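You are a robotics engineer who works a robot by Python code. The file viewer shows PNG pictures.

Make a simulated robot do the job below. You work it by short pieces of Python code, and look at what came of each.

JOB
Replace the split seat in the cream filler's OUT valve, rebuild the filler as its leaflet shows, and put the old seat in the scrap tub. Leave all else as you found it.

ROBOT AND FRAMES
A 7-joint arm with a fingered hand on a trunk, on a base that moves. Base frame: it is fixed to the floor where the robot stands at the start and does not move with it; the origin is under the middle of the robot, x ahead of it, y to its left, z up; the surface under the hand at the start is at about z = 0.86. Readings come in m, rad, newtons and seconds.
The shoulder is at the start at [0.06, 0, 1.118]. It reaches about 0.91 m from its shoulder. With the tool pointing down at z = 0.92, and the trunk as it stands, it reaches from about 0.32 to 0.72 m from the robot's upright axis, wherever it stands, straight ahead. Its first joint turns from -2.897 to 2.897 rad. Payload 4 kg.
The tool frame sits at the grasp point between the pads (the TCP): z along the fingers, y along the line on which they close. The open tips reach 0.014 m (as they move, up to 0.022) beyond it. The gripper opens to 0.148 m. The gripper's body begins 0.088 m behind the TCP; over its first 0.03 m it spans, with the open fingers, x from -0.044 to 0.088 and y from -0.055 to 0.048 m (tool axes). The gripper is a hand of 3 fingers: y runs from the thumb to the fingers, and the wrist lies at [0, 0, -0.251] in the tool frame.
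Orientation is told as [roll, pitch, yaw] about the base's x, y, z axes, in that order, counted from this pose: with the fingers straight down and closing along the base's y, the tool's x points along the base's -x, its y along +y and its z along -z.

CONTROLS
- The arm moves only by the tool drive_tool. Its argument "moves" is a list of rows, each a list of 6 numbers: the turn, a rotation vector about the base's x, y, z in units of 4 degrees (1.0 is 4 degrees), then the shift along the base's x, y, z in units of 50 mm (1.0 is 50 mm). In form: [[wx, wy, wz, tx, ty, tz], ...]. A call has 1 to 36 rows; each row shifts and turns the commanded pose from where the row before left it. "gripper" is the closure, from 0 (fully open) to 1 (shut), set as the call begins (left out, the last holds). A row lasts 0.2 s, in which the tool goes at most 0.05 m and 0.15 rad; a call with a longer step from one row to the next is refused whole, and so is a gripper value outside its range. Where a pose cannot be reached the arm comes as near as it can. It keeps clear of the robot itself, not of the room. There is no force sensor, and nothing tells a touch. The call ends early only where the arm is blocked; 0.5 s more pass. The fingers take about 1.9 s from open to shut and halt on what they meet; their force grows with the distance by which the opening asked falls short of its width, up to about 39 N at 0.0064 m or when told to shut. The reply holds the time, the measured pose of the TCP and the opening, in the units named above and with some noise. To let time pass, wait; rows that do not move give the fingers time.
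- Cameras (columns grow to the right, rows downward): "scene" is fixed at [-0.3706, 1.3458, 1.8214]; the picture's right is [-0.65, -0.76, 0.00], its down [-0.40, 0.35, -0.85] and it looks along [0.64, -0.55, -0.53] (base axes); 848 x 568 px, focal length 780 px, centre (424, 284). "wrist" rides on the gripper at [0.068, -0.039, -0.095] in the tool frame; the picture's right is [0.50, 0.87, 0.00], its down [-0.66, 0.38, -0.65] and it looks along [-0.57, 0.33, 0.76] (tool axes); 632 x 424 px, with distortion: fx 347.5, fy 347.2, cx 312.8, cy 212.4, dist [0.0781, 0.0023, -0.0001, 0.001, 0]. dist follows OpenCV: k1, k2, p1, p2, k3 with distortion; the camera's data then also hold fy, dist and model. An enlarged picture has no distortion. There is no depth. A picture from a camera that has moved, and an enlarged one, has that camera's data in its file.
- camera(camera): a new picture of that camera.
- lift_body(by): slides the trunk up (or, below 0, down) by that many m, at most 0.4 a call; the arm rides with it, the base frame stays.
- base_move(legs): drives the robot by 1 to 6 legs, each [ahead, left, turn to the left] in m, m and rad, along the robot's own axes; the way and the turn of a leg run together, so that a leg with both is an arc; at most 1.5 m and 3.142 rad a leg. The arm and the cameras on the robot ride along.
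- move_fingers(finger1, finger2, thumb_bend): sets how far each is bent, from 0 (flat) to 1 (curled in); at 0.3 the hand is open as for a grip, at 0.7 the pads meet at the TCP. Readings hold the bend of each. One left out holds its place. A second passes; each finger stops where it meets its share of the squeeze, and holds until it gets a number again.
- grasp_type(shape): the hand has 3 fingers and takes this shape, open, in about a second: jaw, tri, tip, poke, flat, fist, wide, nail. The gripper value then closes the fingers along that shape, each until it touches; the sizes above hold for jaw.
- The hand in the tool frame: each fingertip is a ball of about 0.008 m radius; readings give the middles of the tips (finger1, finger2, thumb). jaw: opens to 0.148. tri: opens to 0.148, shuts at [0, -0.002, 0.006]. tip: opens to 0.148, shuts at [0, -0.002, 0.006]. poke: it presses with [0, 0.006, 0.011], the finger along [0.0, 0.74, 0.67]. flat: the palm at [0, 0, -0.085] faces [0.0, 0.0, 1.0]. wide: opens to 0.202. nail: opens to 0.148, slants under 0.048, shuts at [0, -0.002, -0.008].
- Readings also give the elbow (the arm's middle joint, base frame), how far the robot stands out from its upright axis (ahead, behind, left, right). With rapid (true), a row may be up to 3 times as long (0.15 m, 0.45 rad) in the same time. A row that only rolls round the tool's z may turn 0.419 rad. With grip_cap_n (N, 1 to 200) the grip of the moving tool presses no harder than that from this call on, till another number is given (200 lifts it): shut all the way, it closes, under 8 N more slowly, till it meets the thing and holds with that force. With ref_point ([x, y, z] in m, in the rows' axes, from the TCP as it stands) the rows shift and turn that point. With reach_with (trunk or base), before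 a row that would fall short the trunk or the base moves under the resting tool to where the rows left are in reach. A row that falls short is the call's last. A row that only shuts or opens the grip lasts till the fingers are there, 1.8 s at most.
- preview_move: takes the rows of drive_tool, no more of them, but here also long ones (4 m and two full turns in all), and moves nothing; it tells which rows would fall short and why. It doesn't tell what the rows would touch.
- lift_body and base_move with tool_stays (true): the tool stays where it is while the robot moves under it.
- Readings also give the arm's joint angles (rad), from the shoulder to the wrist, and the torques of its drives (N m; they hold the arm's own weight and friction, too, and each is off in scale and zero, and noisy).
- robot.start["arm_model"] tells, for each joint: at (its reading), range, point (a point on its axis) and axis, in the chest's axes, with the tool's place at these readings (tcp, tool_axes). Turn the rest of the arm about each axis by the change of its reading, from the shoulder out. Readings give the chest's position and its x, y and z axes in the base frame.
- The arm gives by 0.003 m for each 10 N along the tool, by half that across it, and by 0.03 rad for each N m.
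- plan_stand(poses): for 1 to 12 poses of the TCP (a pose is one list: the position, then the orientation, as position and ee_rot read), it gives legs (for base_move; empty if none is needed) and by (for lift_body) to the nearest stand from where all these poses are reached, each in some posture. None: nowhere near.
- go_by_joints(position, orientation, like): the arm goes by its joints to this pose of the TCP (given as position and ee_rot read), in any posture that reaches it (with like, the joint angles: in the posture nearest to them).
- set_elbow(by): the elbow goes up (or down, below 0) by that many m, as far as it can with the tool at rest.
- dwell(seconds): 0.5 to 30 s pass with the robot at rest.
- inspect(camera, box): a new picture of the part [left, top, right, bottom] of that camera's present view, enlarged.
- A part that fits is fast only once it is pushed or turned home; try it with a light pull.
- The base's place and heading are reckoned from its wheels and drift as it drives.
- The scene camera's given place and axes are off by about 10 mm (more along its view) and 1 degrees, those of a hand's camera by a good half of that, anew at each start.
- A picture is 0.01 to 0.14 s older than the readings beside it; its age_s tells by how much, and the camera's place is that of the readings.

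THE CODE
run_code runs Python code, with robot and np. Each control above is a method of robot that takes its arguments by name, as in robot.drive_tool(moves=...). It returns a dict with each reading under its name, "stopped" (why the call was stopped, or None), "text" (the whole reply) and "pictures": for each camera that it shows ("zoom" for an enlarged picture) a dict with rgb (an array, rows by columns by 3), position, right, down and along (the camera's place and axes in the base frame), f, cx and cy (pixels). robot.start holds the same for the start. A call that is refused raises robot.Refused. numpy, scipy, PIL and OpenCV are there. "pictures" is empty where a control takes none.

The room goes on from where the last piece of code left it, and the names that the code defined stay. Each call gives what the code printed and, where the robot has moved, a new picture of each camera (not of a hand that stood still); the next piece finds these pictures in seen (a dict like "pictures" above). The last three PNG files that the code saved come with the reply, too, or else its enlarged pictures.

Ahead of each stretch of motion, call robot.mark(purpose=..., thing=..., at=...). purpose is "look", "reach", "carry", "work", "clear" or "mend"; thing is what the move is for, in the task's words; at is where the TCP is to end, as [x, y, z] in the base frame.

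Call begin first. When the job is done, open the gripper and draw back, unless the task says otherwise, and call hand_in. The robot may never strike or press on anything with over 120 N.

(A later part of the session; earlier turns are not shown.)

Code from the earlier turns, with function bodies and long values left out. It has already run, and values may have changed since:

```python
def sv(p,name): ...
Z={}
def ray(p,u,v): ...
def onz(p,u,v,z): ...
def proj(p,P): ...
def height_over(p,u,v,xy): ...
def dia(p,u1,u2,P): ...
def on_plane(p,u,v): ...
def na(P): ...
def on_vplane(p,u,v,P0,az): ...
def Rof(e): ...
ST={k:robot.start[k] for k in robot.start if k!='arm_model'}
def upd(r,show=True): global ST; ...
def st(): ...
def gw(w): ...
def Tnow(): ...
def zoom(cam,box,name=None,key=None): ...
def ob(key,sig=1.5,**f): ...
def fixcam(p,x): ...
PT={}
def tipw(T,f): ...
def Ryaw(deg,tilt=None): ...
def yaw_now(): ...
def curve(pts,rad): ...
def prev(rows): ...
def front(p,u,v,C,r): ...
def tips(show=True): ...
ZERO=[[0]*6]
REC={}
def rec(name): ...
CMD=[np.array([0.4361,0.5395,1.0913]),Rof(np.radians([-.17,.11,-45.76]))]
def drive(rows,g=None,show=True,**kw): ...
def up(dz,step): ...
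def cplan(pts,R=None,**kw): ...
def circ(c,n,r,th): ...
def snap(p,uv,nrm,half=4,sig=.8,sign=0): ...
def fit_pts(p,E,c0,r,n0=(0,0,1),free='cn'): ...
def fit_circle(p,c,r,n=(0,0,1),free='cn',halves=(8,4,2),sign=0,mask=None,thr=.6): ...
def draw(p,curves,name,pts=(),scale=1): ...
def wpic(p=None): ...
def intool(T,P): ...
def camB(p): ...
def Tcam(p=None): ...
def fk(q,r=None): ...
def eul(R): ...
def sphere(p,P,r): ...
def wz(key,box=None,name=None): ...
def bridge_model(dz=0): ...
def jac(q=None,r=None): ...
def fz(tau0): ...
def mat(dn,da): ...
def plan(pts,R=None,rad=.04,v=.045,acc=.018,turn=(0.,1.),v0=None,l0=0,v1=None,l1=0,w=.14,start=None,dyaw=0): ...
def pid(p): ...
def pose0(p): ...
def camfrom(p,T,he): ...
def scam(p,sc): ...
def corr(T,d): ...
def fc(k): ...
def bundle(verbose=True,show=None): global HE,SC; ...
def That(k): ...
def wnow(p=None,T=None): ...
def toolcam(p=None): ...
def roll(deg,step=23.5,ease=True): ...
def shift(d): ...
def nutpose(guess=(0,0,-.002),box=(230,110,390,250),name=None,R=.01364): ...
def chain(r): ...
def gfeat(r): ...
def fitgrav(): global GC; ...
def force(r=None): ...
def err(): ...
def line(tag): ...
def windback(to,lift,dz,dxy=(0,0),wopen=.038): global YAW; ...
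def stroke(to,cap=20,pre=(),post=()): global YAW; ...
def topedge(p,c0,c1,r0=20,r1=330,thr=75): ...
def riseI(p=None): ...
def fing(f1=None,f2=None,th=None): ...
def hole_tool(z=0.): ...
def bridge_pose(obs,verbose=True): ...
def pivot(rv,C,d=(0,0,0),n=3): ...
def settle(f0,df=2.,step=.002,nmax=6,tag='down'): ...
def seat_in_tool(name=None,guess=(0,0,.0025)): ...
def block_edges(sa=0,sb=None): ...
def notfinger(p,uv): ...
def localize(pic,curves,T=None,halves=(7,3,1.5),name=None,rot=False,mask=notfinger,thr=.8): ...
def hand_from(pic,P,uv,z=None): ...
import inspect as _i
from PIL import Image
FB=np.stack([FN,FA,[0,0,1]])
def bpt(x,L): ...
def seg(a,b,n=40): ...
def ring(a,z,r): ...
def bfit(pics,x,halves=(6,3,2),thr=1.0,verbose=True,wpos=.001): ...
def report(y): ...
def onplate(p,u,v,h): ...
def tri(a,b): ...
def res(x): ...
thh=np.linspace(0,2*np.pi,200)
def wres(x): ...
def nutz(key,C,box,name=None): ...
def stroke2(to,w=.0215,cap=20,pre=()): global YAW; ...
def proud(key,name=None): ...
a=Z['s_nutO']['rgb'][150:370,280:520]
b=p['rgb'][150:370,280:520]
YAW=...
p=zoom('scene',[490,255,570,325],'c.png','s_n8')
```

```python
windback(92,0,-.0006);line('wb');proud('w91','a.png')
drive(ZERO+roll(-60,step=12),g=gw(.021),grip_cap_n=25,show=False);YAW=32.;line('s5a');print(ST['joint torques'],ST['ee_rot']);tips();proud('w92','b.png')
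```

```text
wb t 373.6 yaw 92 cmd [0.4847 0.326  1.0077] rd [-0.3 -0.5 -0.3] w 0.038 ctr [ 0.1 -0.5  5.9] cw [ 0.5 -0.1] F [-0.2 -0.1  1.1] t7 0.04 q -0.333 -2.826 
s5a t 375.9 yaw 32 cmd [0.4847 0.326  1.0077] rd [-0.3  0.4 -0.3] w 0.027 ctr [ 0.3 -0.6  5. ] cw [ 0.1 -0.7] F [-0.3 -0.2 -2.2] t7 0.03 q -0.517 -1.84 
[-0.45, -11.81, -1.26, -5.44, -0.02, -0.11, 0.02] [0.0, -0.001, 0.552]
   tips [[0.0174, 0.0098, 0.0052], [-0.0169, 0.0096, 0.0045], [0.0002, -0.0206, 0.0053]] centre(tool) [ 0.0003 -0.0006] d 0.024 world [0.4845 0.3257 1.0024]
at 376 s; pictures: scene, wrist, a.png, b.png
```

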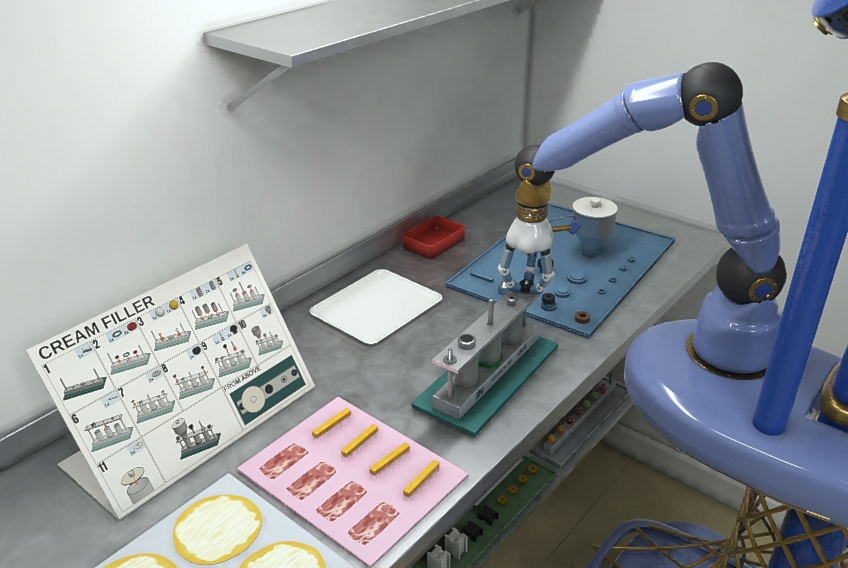

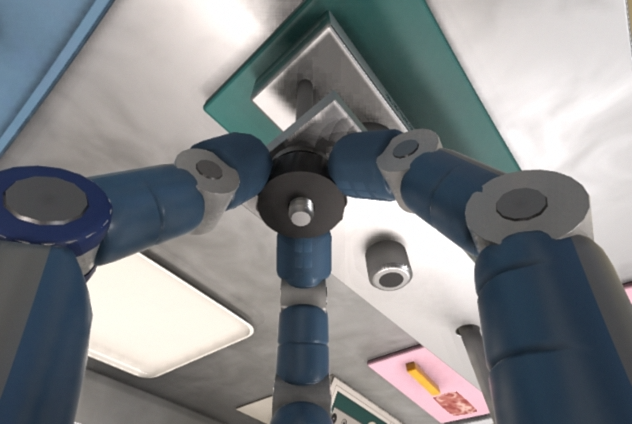

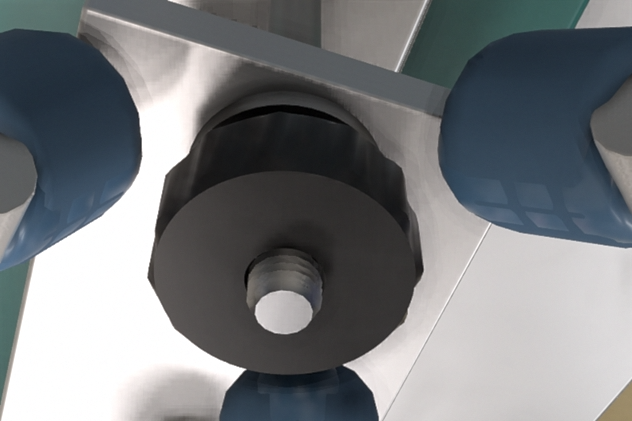

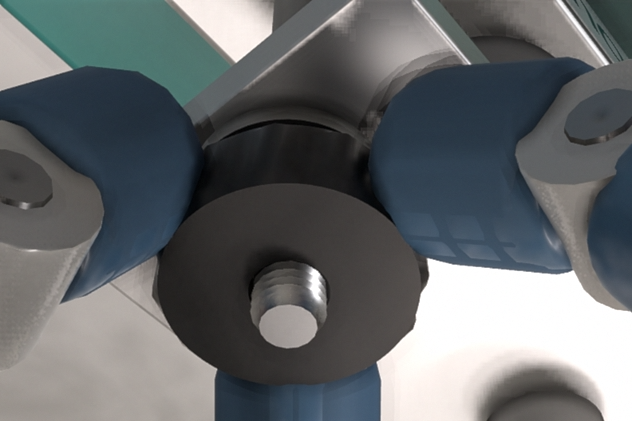

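```python
for i in range(3):
    drive(roll(-50,step=12.5),show=False);YAW-=50;line('s5');print(ST['joint torques'][6],ST['ee_rot'],ST['fingertips']);proud('w93_%d'%i,'abc'[i]+'.png')
    if abs(force()[1])>.14: break
```

```text
s5 t 377.6 yaw -18 cmd [0.4847 0.326  1.0077] rd [-0.6  0.9 -0.3] w 0.0272 ctr [-0.6 -0.2  4.5] cw [ 0.5 -0.4] F [-0.7 -0.5 -6.5] t7 0.05 q -0.686 -1.026 
0.04 [-0.002, -0.002, -0.319] [[0.0156, 0.0089, 0.0036], [-0.0169, 0.0088, 0.0049], [0.0006, -0.0188, 0.0051]]
s5 t 378.9 yaw -68 cmd [0.4847 0.326  1.0077] rd [-1.2  1.2 -1.1] w 0.0271 ctr [-0.   0.1  4.9] cw [0.1 0. ] F [-0.4  2.3 -5.2] t7 0.1 q -0.864 -0.243 
0.09 [-0.003, -0.001, -1.19] [[0.0159, 0.0104, 0.0046], [-0.0169, 0.0088, 0.0049], [0.0006, -0.0188, 0.0051]]
s5 t 380.3 yaw -118 cmd [0.4847 0.326  1.0077] rd [ 1.5  1.6 -0.6] w 0.0271 ctr [-0.2  0.   4.6] cw [-0.1 -0.2] F [ 1.2  2.5 -8.3] t7 0.1 q -1.061 0.515 
0.09 [-0.004, -0.001, -2.063] [[0.016, 0.0097, 0.0039], [-0.0169, 0.0088, 0.0049], [0.0006, -0.0188, 0.0051]]
at 380 s; pictures: scene, wrist, a.png, b.png, c.png
```

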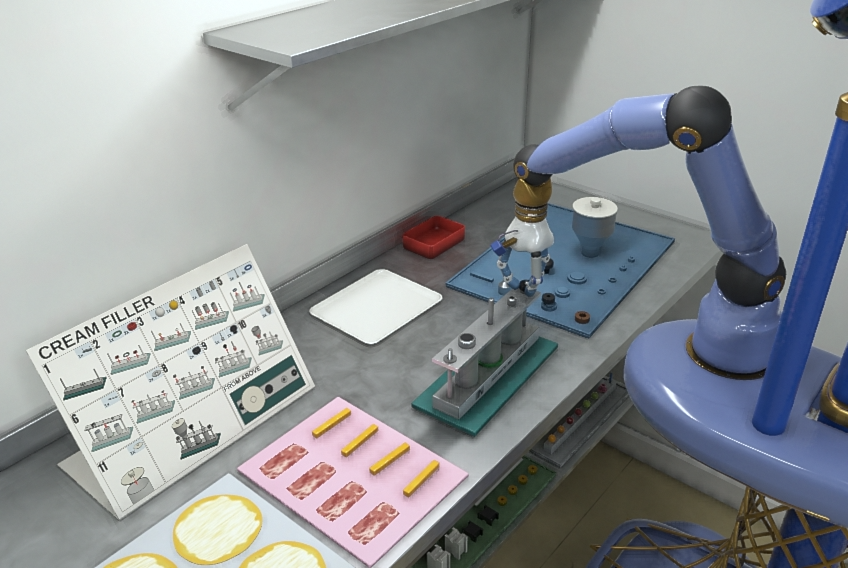

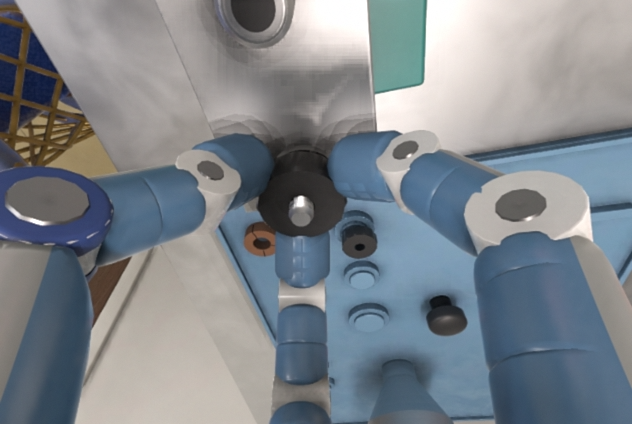

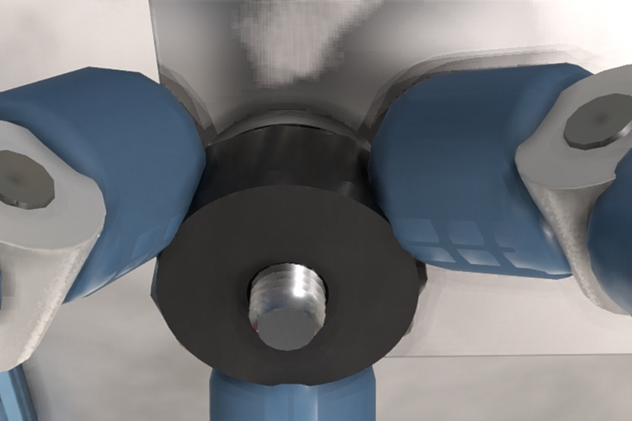

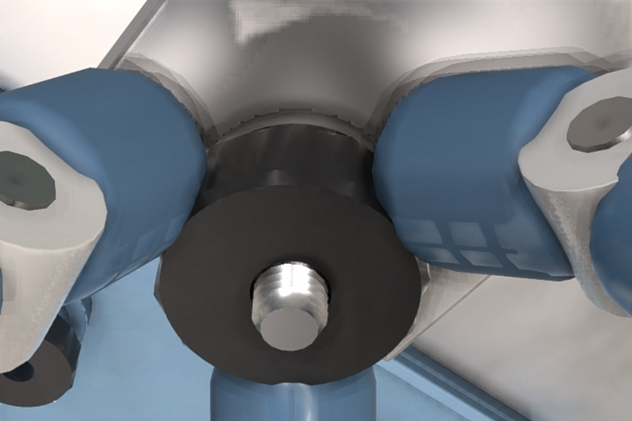

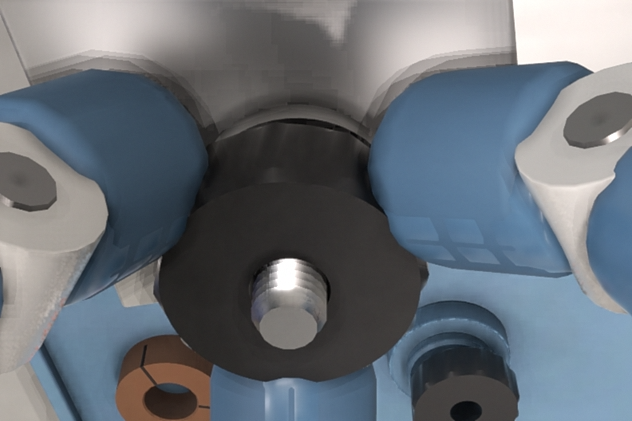

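```python
p=zoom('scene',[490,255,570,325],None,'s_n9')
a=Z['s_nutO']['rgb'][150:370,280:520];b=p['rgb'][150:370,280:520]
Image.fromarray(np.hstack([a,b])).resize((1440,660),Image.BICUBIC).save('a.png')
for k in ['s_out','s_nohop','s_hand2']:
    q=fc(k);print(k,q['f'],proj(q,PT['studO']))
q=fc('s_out');u,v=proj(q,PT['studO'])[0].astype(int);sc=q['f']/6331.4
Image.fromarray(q['rgb']).crop((u-int(120*sc),v-int(70*sc),u+int(120*sc),v+int(150*sc))).resize((720,660),Image.BICUBIC).save('b.png')
print(proj(fc('s_n9'),PT['studO']))
```

```text
s_out 6331.4 [[477.7266 209.2004]]
s_nohop 3853.9 [[580.1776  53.2133]]
s_hand2 2462.2 [[571.1367 507.3502]]
[[396.6266 209.2004]]
at 380 s; pictures: a.png, b.png
```

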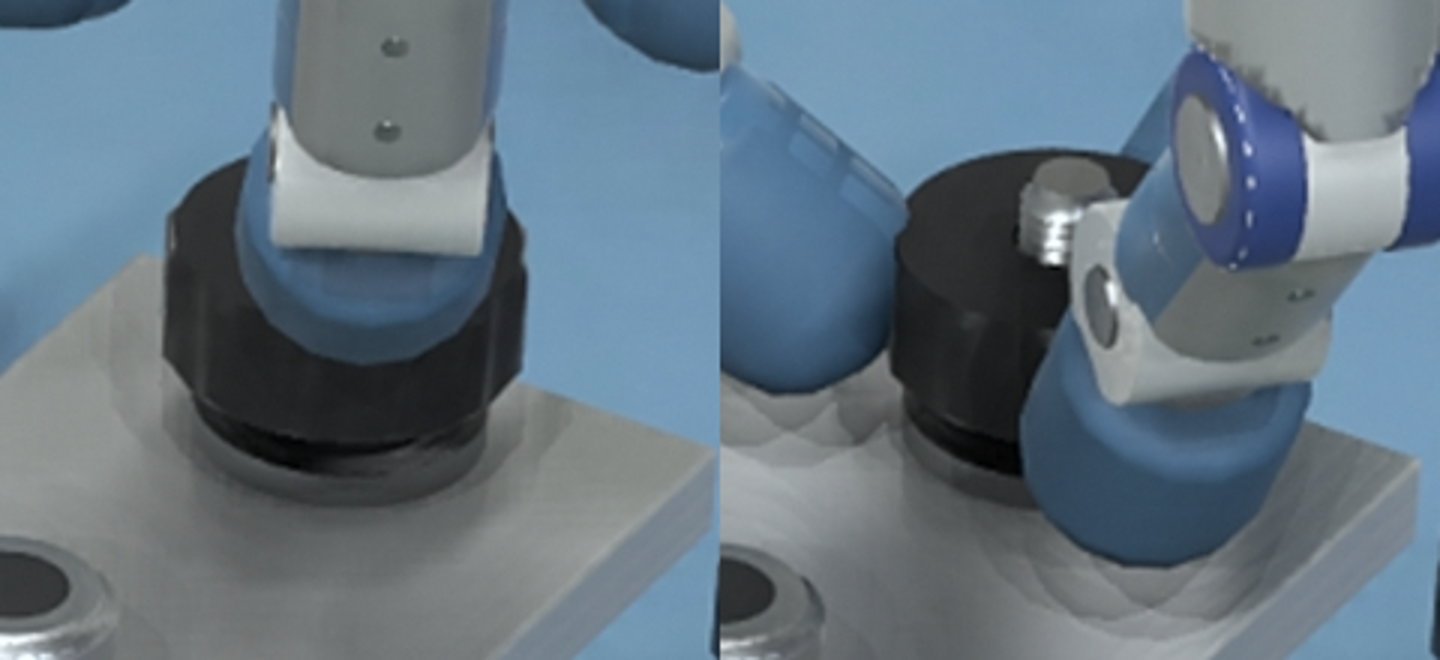

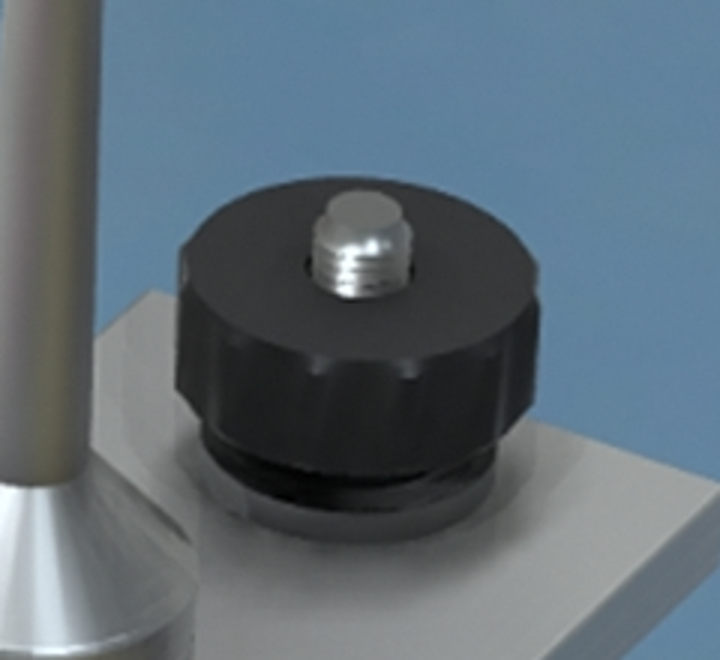

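```python
a=Z['s_e1']['rgb'];p=zoom('scene',[432,330,482,375],None,'s_e5')
Image.fromarray(np.hstack([a,p['rgb']])).save('a.png')
```

```text
at 380 s; pictures: a.png
```

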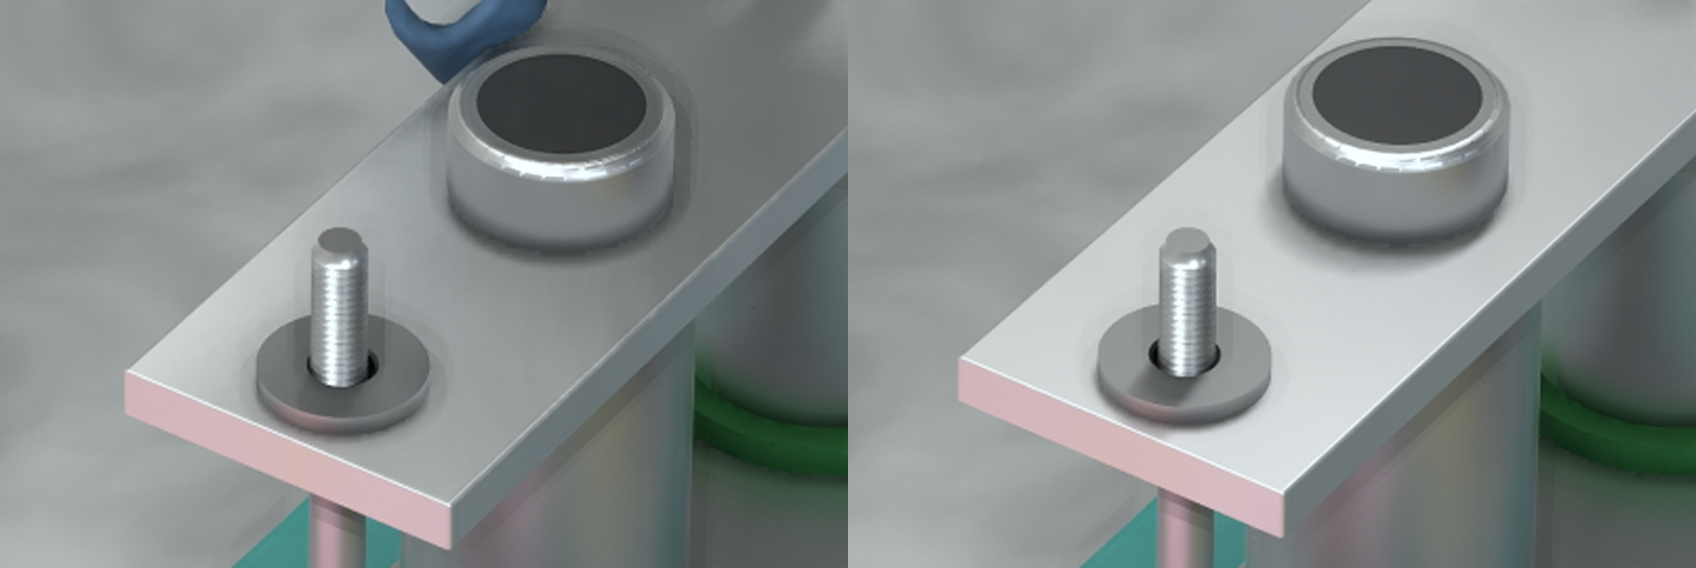

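```python
import cv2
p=zoom('scene',[425,255,565,385],None,'s_b11');q=Z['s_b10']
def shiftof(a,b,box):
    A=cv2.cvtColor(np.ascontiguousarray(a['rgb'][box[1]:box[3],box[0]:box[2]]),cv2.COLOR_RGB2GRAY).astype(np.float32);B=cv2.cvtColor(np.ascontiguousarray(b['rgb'][box[1]:box[3],box[0]:box[2]]),cv2.COLOR_RGB2GRAY).astype(np.float32)
    g=lambda I:cv2.GaussianBlur(np.hypot(cv2.Sobel(I,-1,1,0),cv2.Sobel(I,-1,0,1)),(0,0),1.5)
    M=np.eye(2,3,dtype=np.float32);cc,M=cv2.findTransformECC(g(A),g(B),M,cv2.MOTION_TRANSLATION);return M[:,2].round(2),round(cc,2)
sc_=1.36/q['f']*1e3;print('mm/px',sc_)
for nm,b in [('bIF',(135,440,185,485)),('bIN',(240,485,285,530)),('spH',(255,335,345,415)),('hole',(378,285,398,315)),('spN',(470,185,525,230)),('bON',(595,145,640,190)),('studI',(215,400,245,430)),('base',(680,370,715,420))]:
    try: print(nm,shiftof(q,p,b))
    except Exception as e: print(nm,'x')
a=q['rgb'][320:540,130:370];b=p['rgb'][320:540,130:370]
Image.fromarray(np.hstack([a,b])).resize((1440,660),Image.BICUBIC).save('a.png')
a=q['rgb'][80:300,430:670];b=p['rgb'][80:300,430:670]
Image.fromarray(np.hstack([a,b])).resize((1440,660),Image.BICUBIC).save('b.png')
# the seated plate before removal
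for k in ['s_nutI','s_nohop','s_b1','s_b2']: print(k,Z[k]['f'],Z[k]['cx'],Z[k]['cy'])
p1=zoom('scene',[420,320,500,390],None,'s_e6');print(p1['f'],p1['cx'],p1['cy'])
Image.fromarray(np.hstack([Z['s_nutI']['rgb'],p1['rgb']])).save('c.png')
```

```text
mm/px 0.3989205678751614
bIF (array([-0.13, -4.55], dtype=float32), 0.96)
bIN (array([ 0.37, -4.43], dtype=float32), 0.87)
spH (array([ 1.07, -4.06], dtype=float32), 0.93)
hole (array([ 0.44, -1.79], dtype=float32), 0.95)
spN x
bON (array([ 0.06, -0.02], dtype=float32), 0.71)
studI (array([0.34, 0.32], dtype=float32), 0.87)
base (array([-0.09,  0.13], dtype=float32), 0.99)
s_nutI 6331.4 131.9 -292.1
s_nohop 3853.9 73.3 69.1
s_b1 7386.7 130.5 -388.1
s_b2 7386.7 -579.5 179.9
6331.4 131.9 -292.1
at 380 s; pictures: a.png, b.png, c.png
```

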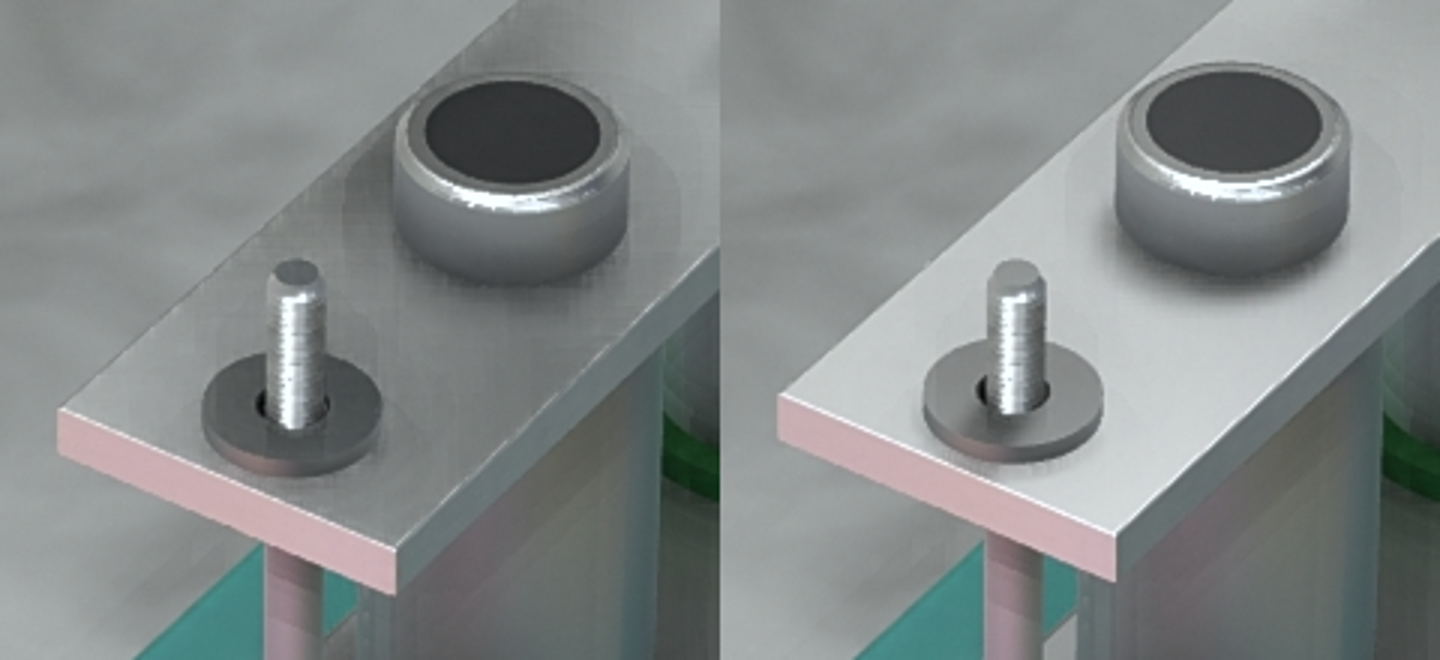

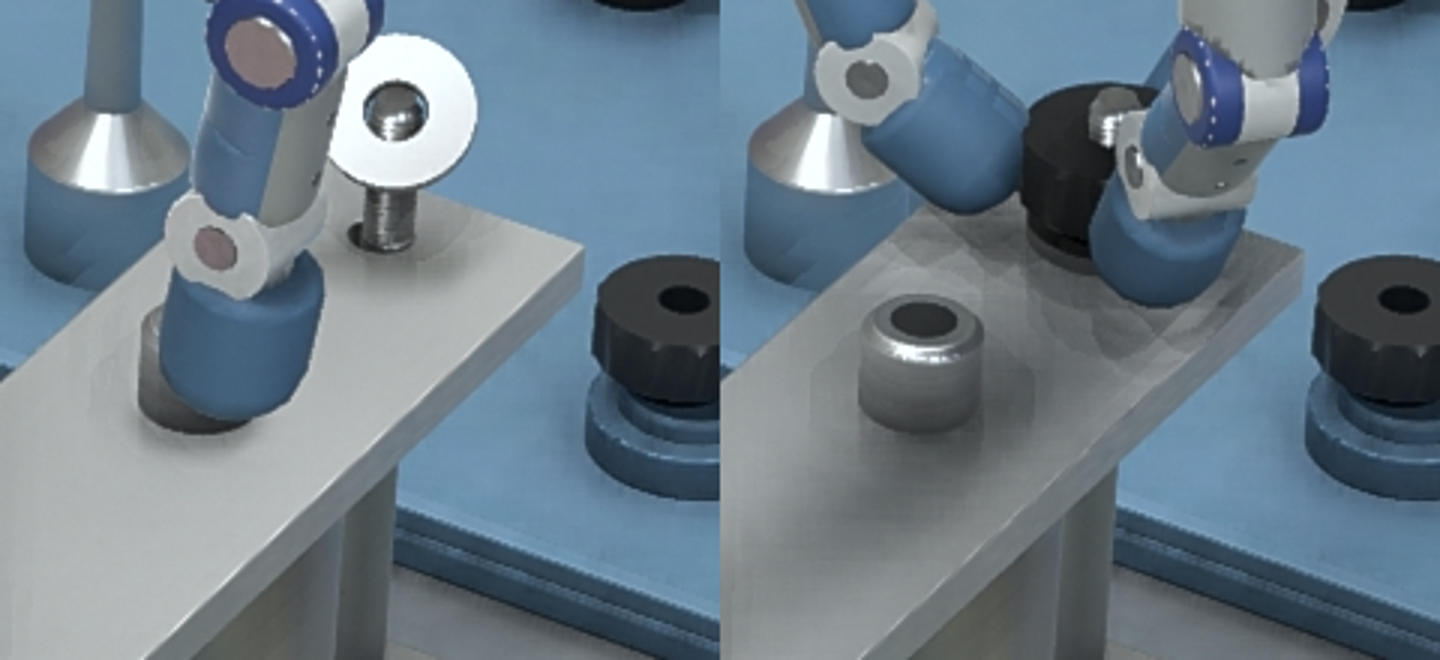

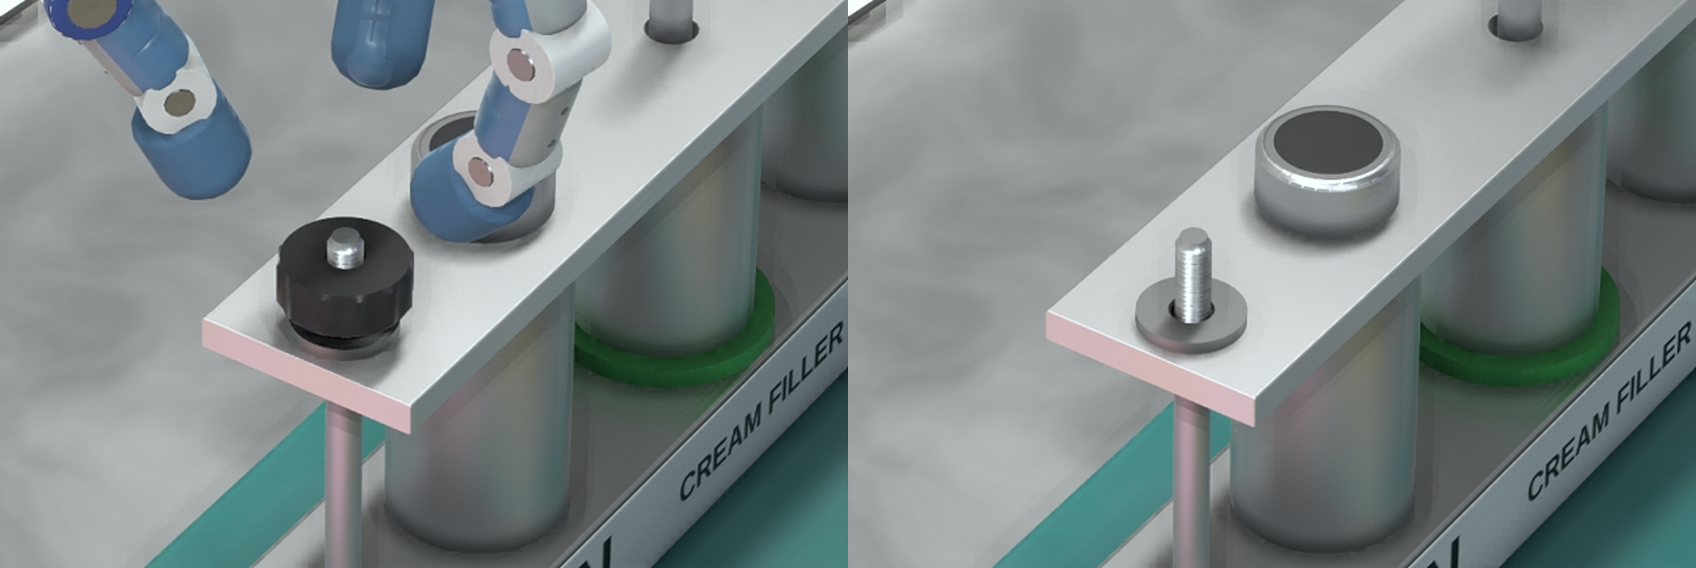

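```python
def lifted():
    p=zoom('scene',[425,255,565,385],None,'s_b12');return [shiftof(Z['s_b10'],p,b)[0][1] for b in [(135,440,185,485),(240,485,285,530)]]
robot.mark(purpose="mend",thing="OUT thumb nut",at=CMD[0].tolist())
drive(roll(92),show=False);YAW+=92;line('back');print(lifted())
```

```text
back t 381.5 yaw -26 cmd [0.4847 0.326  1.0077] rd [ 0.8 -2.  -0. ] w 0.0265 ctr [-0.2  0.6  4. ] cw [0.5 0.4] F [ 1.1 -1.3 -5.2] t7 -0.06 q -0.707 -0.909 
[np.float32(-2.41), np.float32(-2.05)]
at 381 s; pictures: scene, wrist, 755_zoom.png
```

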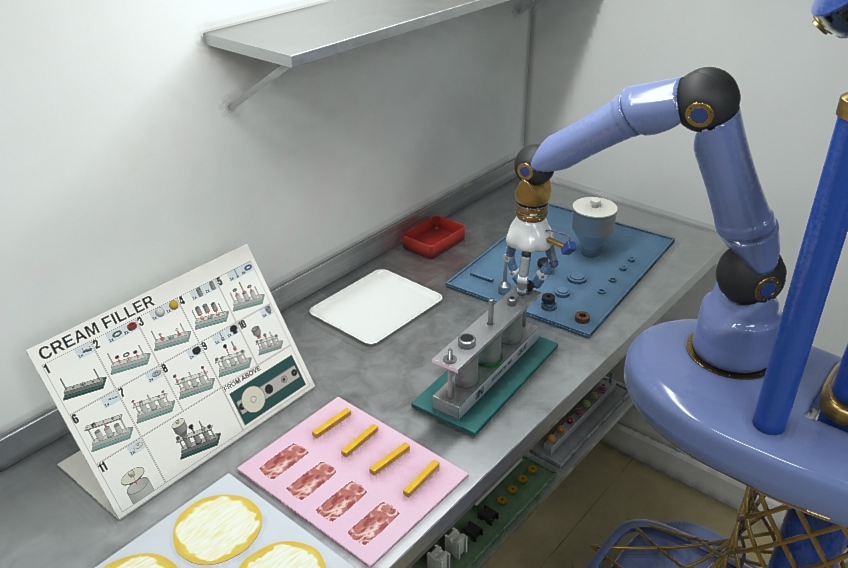

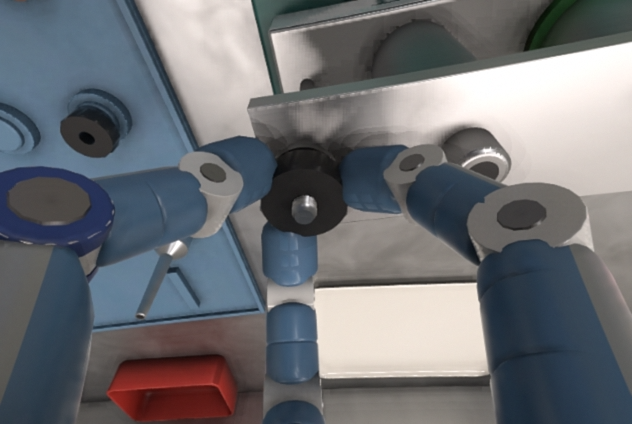

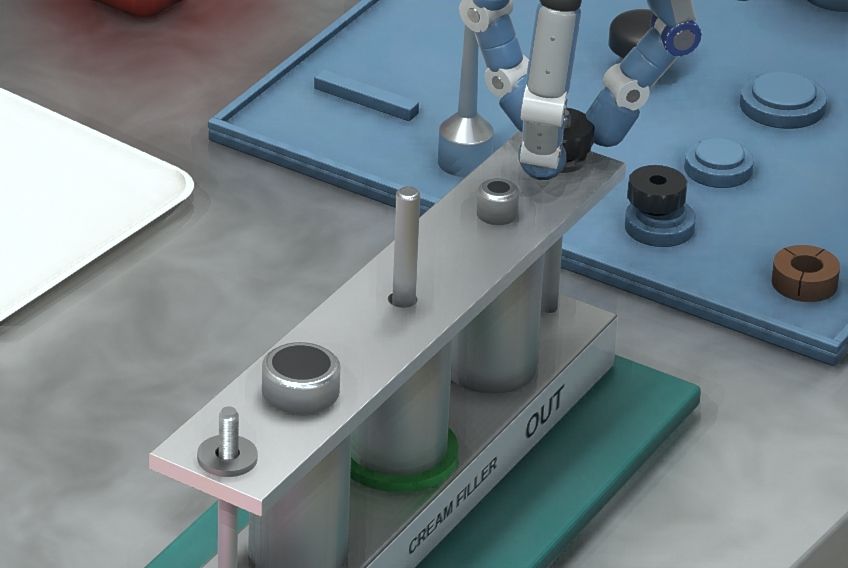

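```python
drive(roll(60,step=20),show=False);YAW+=60;line('back');print(lifted());tips()
proud('w94','a.png')
```

```text
back t 382.6 yaw 34 cmd [0.4847 0.326  1.0077] rd [ 1.6  1.4 -0. ] w 0.0268 ctr [ 2.3 -0.1  4.6] cw [-1.8 -1.3] F [ 6.8  3.  -3.5] t7 -0.04 q -0.471 -1.857 
[np.float32(0.08), np.float32(0.21)]
   tips [[0.0176, 0.0105, 0.0048], [-0.0149, 0.0072, 0.0039], [0.0001, -0.0186, 0.005]] centre(tool) [ 0.0023 -0.0001] d 0.0213 world [0.4845 0.3261 1.0031]
at 383 s; pictures: scene, wrist, a.png
```

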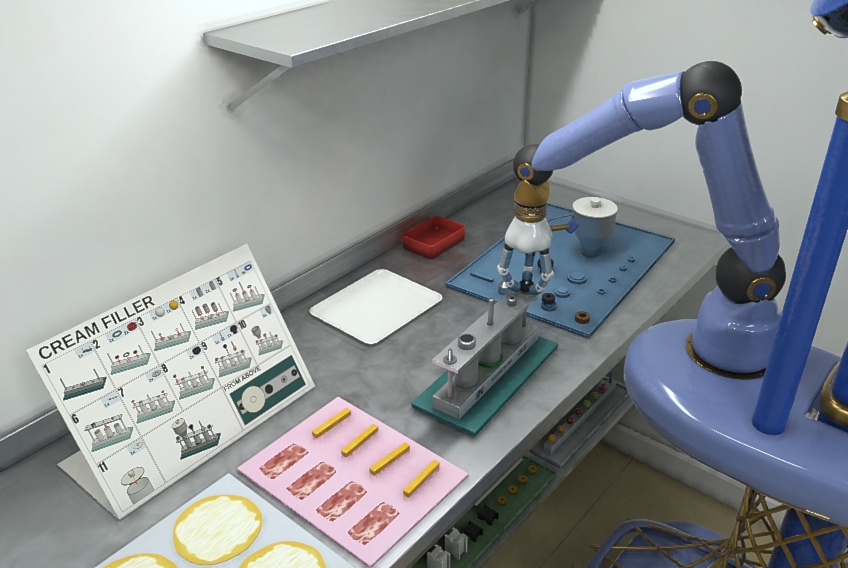

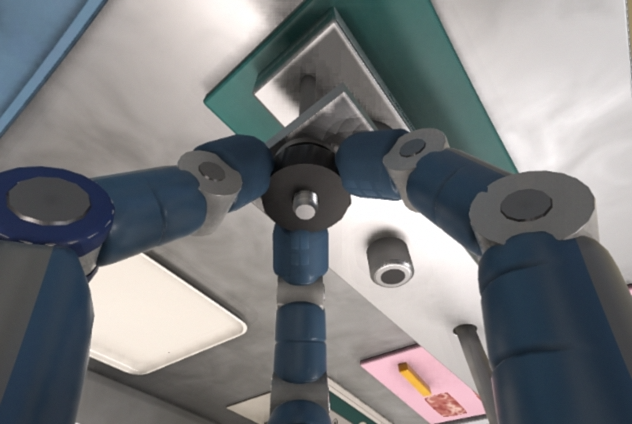

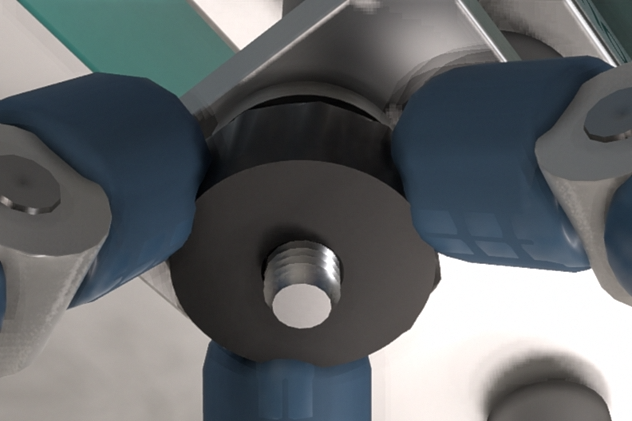

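```python
robot.mark(purpose="clear",thing="OUT thumb nut",at=[0.4847,0.326,1.04])
tg=np.array([0.5316,0.1940,0.8975])
c=CMD[0]
rows=cplan([[c[0],c[1],1.048],[0.515,0.235,1.035],[tg[0],tg[1],0.97],tg],rad=.025,v0=.015,l0=.02,v1=.015,l1=.025)
P=CMD[0]+np.cumsum(rows[:,3:]*.05,0);print(P.round(3))
drive(ZERO,g=gw(.044),show=False)
robot.mark(purpose="reach",thing="IN thumb nut",at=tg.tolist())
drive(rows,show=False);line('at nut');tips()
c,e,q=nutpose(name='a.png');print(c,e)
zoom('scene',[490,255,570,325],'b.png','s_n10')
```

```text
[[0.485 0.326 1.021]
 [0.485 0.324 1.036]
 [0.494 0.299 1.044]
 [0.507 0.26  1.039]
 [0.519 0.226 1.02 ]
 [0.528 0.204 0.985]
 [0.532 0.194 0.948]
 [0.532 0.194 0.925]
 [0.532 0.194 0.91 ]
 [0.532 0.194 0.898]]
at nut t 386.9 yaw 34 cmd [0.5316 0.194  0.8975] rd [ 0.8  2.2 -1. ] w 0.0425 ctr [-0.2  0.5  6. ] cw [-0.1  0.5] F [-0.4 -0.2  0.8] t7 -0.03 q -0.473 -2.417 
   tips [[0.0261, 0.015, 0.0064], [-0.0266, 0.0149, 0.0059], [-0.0005, -0.0296, 0.0058]] centre(tool) [-0.0002  0.0005] d 0.0441 world [0.5323 0.1967 0.8905]
[ 0.0034 -0.0034 -0.0054] 0.00014233155376138038
at 387 s; pictures: scene, wrist, a.png, b.png
```

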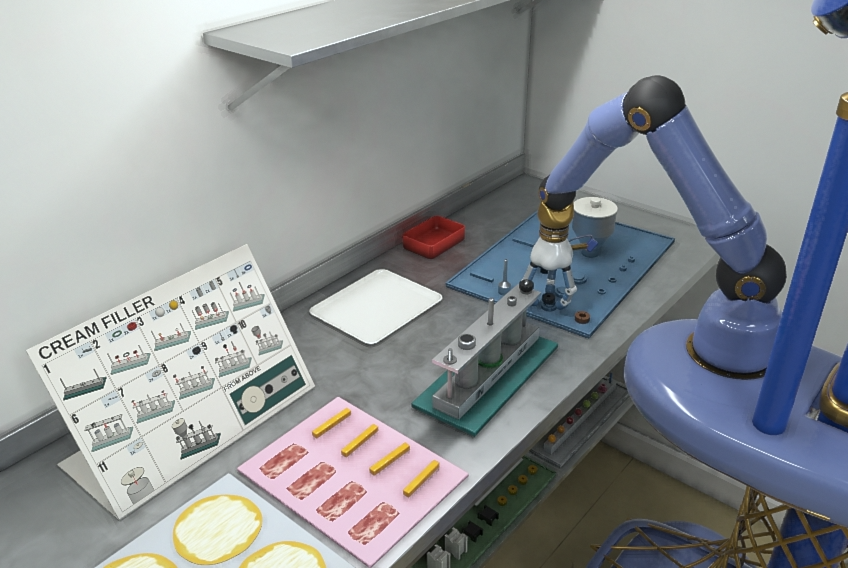

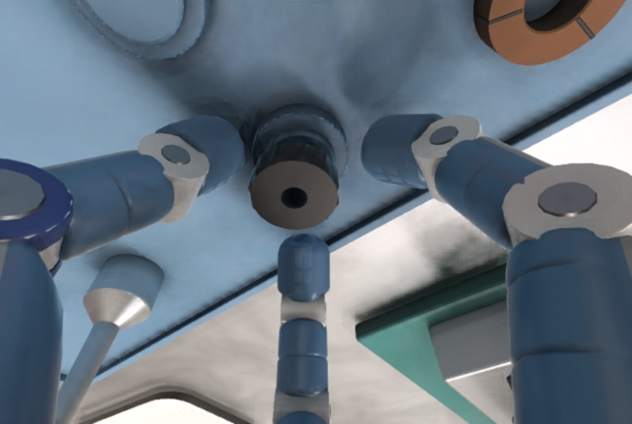

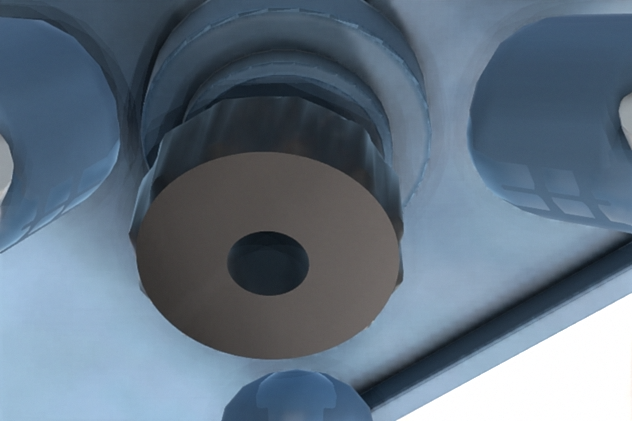

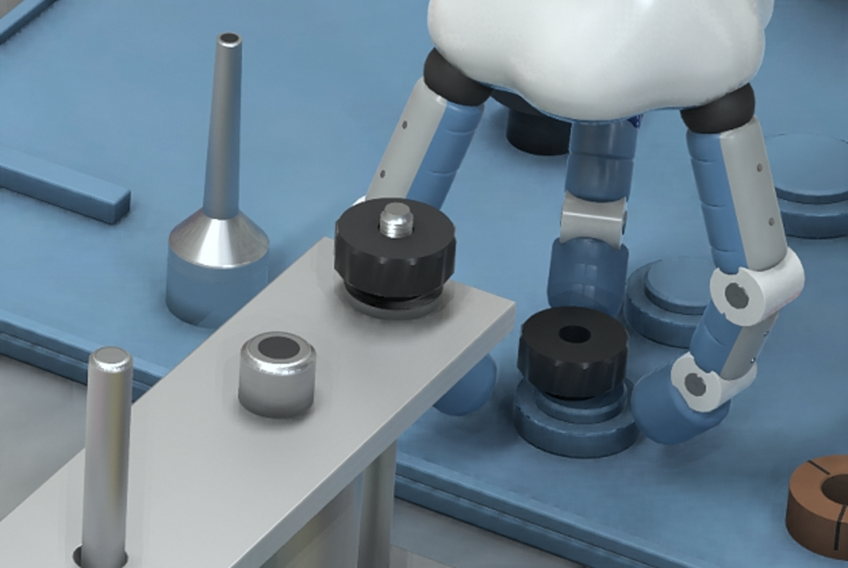

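```python
drive(shift([.0002,-.002,.0005]),g=gw(.0215),grip_cap_n=20,show=False);line('grip');tips()
c,e,q=nutpose();print(c,e)
tg=np.array([0.4238,0.5888,1.036])
robot.mark(purpose="carry",thing="IN thumb nut",at=tg.tolist())
c=CMD[0]
rows=cplan([[c[0],c[1],0.99],[0.505,0.29,1.08],[0.435,0.55,1.08],[tg[0],tg[1],1.062],tg],dyaw=124-YAW,turn=(.1,.9),rad=.035,v0=.015,l0=.015,v1=.012,l1=.015)
P=CMD[0]+np.cumsum(rows[:,3:]*.05,0);print(P.round(3));prev(rows)
```

```text
grip t 387.6 yaw 34 cmd [0.5318 0.192  0.898 ] rd [-0.7  0.3  0.3] w 0.0302 ctr [-0.2 -0.5  5.9] cw [ 0.4 -0.3] F [-0.1  0.2  0.5] t7 0.05 q -0.473 -2.424 
   tips [[0.0193, 0.0108, 0.0059], [-0.0195, 0.011, 0.0054], [-0.0002, -0.023, 0.0065]] centre(tool) [-0.0002 -0.0005] d 0.029 world [0.5315 0.192  0.8924]
[ 0.0015 -0.0003 -0.0038] 5.511295962500571e-05
[[0.532 0.192 0.912]
 [0.532 0.192 0.933]
 [0.531 0.193 0.97 ]
 [0.527 0.209 1.004]
 [0.52  0.236 1.03 ]
 [0.512 0.264 1.056]
 [0.504 0.295 1.075]
 [0.494 0.332 1.08 ]
 [0.484 0.369 1.08 ]
 [0.474 0.406 1.08 ]
 [0.464 0.443 1.08 ]
 [0.454 0.481 1.08 ]
 [0.444 0.518 1.08 ]
 [0.434 0.555 1.076]
 [0.426 0.581 1.062]
 [0.424 0.588 1.047]
 [0.424 0.589 1.036]]
17 every row is in reach
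fingertips at the last pose, as now bent (base frame): [[0.425, 0.567, 1.03], [0.403, 0.6, 1.031], [0.443, 0.602, 1.03]]
at 388 s; pictures: scene, wrist, 767_zoom.png
```

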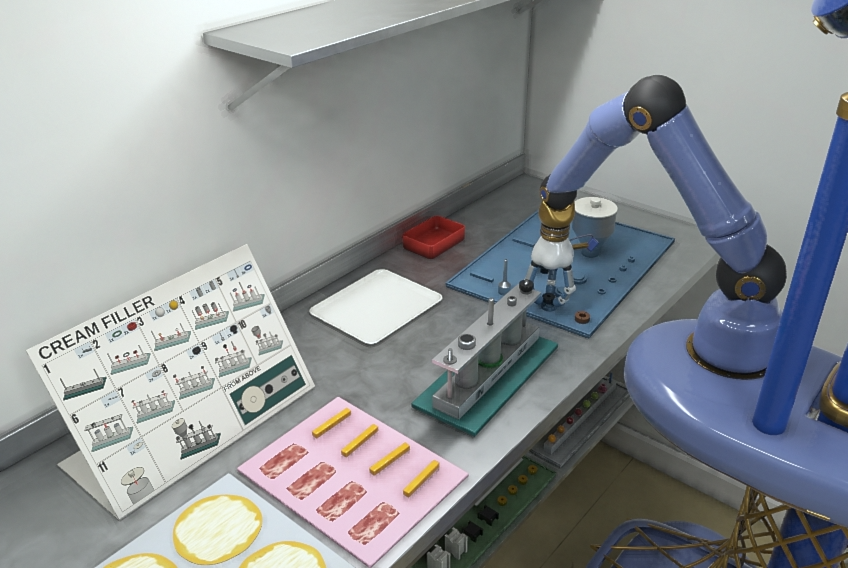

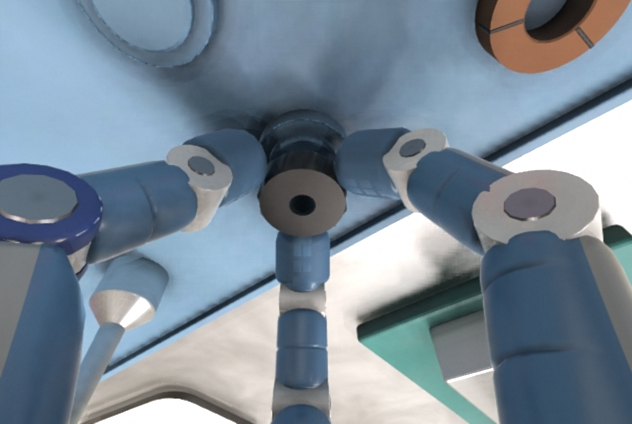

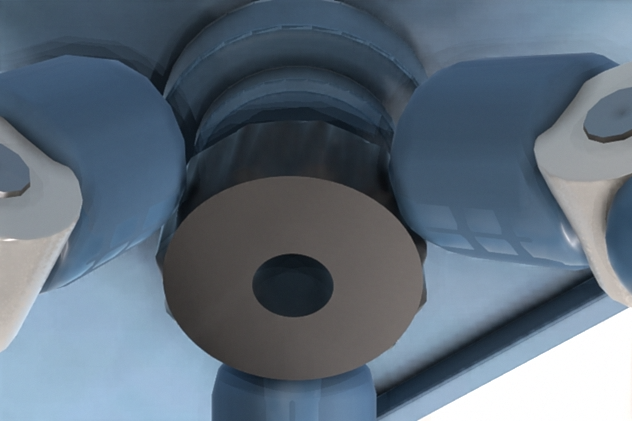

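```python
drive(ZERO+ZERO+rows.tolist(),g=gw(.0215),grip_cap_n=20,show=False);YAW=124.;line('hover');tips()
zoom('wrist',[230,70,400,250],'a.png','w95');zoom('scene',[425,325,475,372],'b.png','s_n11')
```

```text
hover t 391.8 yaw 124 cmd [0.4238 0.5888 1.036 ] rd [-1.3 -1.4  2.3] w 0.0265 ctr [-1.6  0.7  4.7] cw [-1.4  1. ] F [-0.  -0.4  0.2] t7 0.06 q -0.082 -2.789 
   tips [[0.0153, 0.0089, 0.0041], [-0.0183, 0.0094, 0.005], [0.0, -0.0181, 0.005]] centre(tool) [-0.0016  0.0007] d 0.0217 world [0.4211 0.5884 1.0336]
at 392 s; pictures: scene, wrist, a.png, b.png
```

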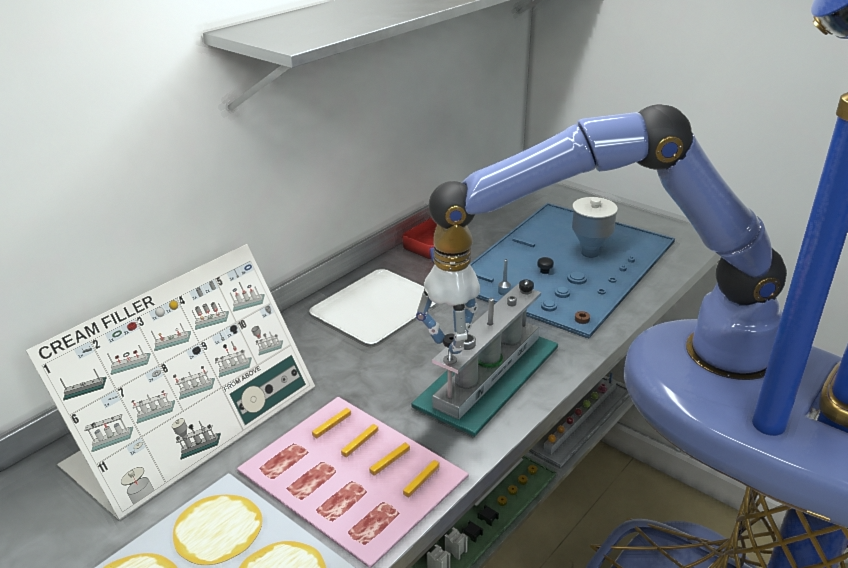

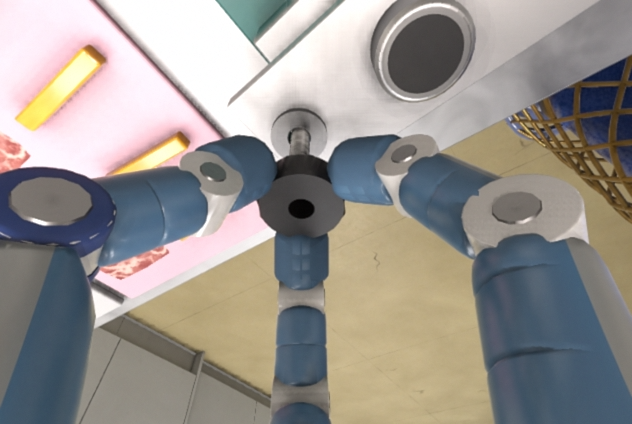

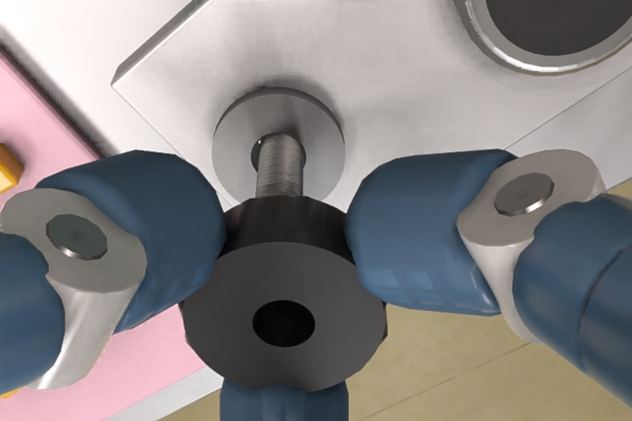

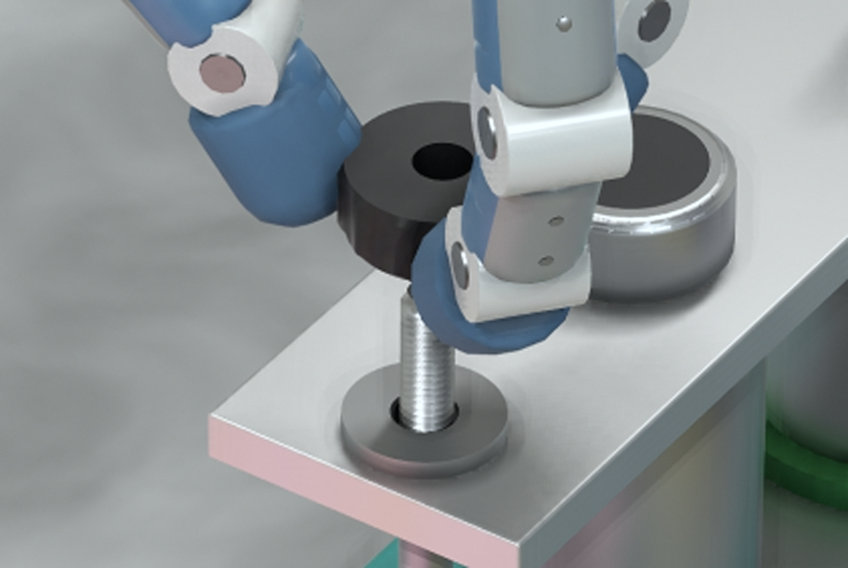

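```python
pz=wnow(Z['w95']);ps=fc('s_n11');T=pose0(Z['w95']);SI=PT['studI']
# put the wrist camera right by the stud's foot in the washer (z known), keeping its height
foot=onz(pz,282,156,.9937);print('foot',FB@(foot-SI)*1e3)
A_,B_=tri(ray(ps,443,160.5),ray(pz,283.5,323.5));print('nut top tri',FB@(A_-SI)*1e3,FB@(B_-SI)*1e3)
c,n_,r_,e=fit_circle(pz,B_,.01364,free='cn',halves=(10,5,2),mask=lambda u,v:not((u<222 and v<305) or (u>345 and v<305)));print('rim',FB@(c-SI)*1e3,np.degrees(FB@n_),e)
c2,n2,r2,e=fit_circle(pz,B_,.0042,n=n_,free='cn',halves=(6,3,2));print('hole',FB@(c2-SI)*1e3,np.degrees(FB@n2),e)
cs,n3,r3,e=fit_circle(ps,A_,.01364,free='n',halves=(6,3,2),mask=lambda u,v:u<465 and not(u<365 and 120<v<165) and not (v>205 and u>440));print('scene rim',FB@(cs-SI)*1e3,np.degrees(FB@n3),e)
print('tcp',FB@(T[0]-SI)*1e3, 'nut in tool',intool(T,B_))
draw(pz,[circ(c,n_,.01364,thh),circ(c2,n2,r2,thh),circ(SI-[0,0,.0215],[0,0,1],.004,thh),circ(SI-[0,0,.003],[0,0,1],.004,thh)],'a.png',pts=[SI],scale=2)
draw(ps,[circ(cs,n3,.01364,thh),circ(cs,n3,r2,thh),seg(SI-[0,0,.03],SI+[0,0,.04],100),circ(cs-.011*n3,n3,.014,thh),circ(cs-.017*n3,n3,.009,thh)],'b.png',scale=2)
```

```text
foot [ -2.406    1.4105 -21.5111]
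nut top tri [-3.0939  1.0193 24.8635] [-3.6724  0.553  24.963 ]
rim [-2.3617 -0.7115 27.1676] [-1.5915  1.829  57.2445] 6.1482878816012e-05
hole [-2.4753 -0.4985 26.9198] [-0.8462  1.5128 57.2696] 9.322630753276842e-06
scene rim [-2.8679  1.2757 24.8635] [-0.7225  2.3491 57.243 ] 3.0126516804401468e-05
tcp [-2.5264 -0.339  22.9816] nut in tool [-0.0012  0.0007 -0.002 ]
at 392 s; pictures: a.png, b.png
```

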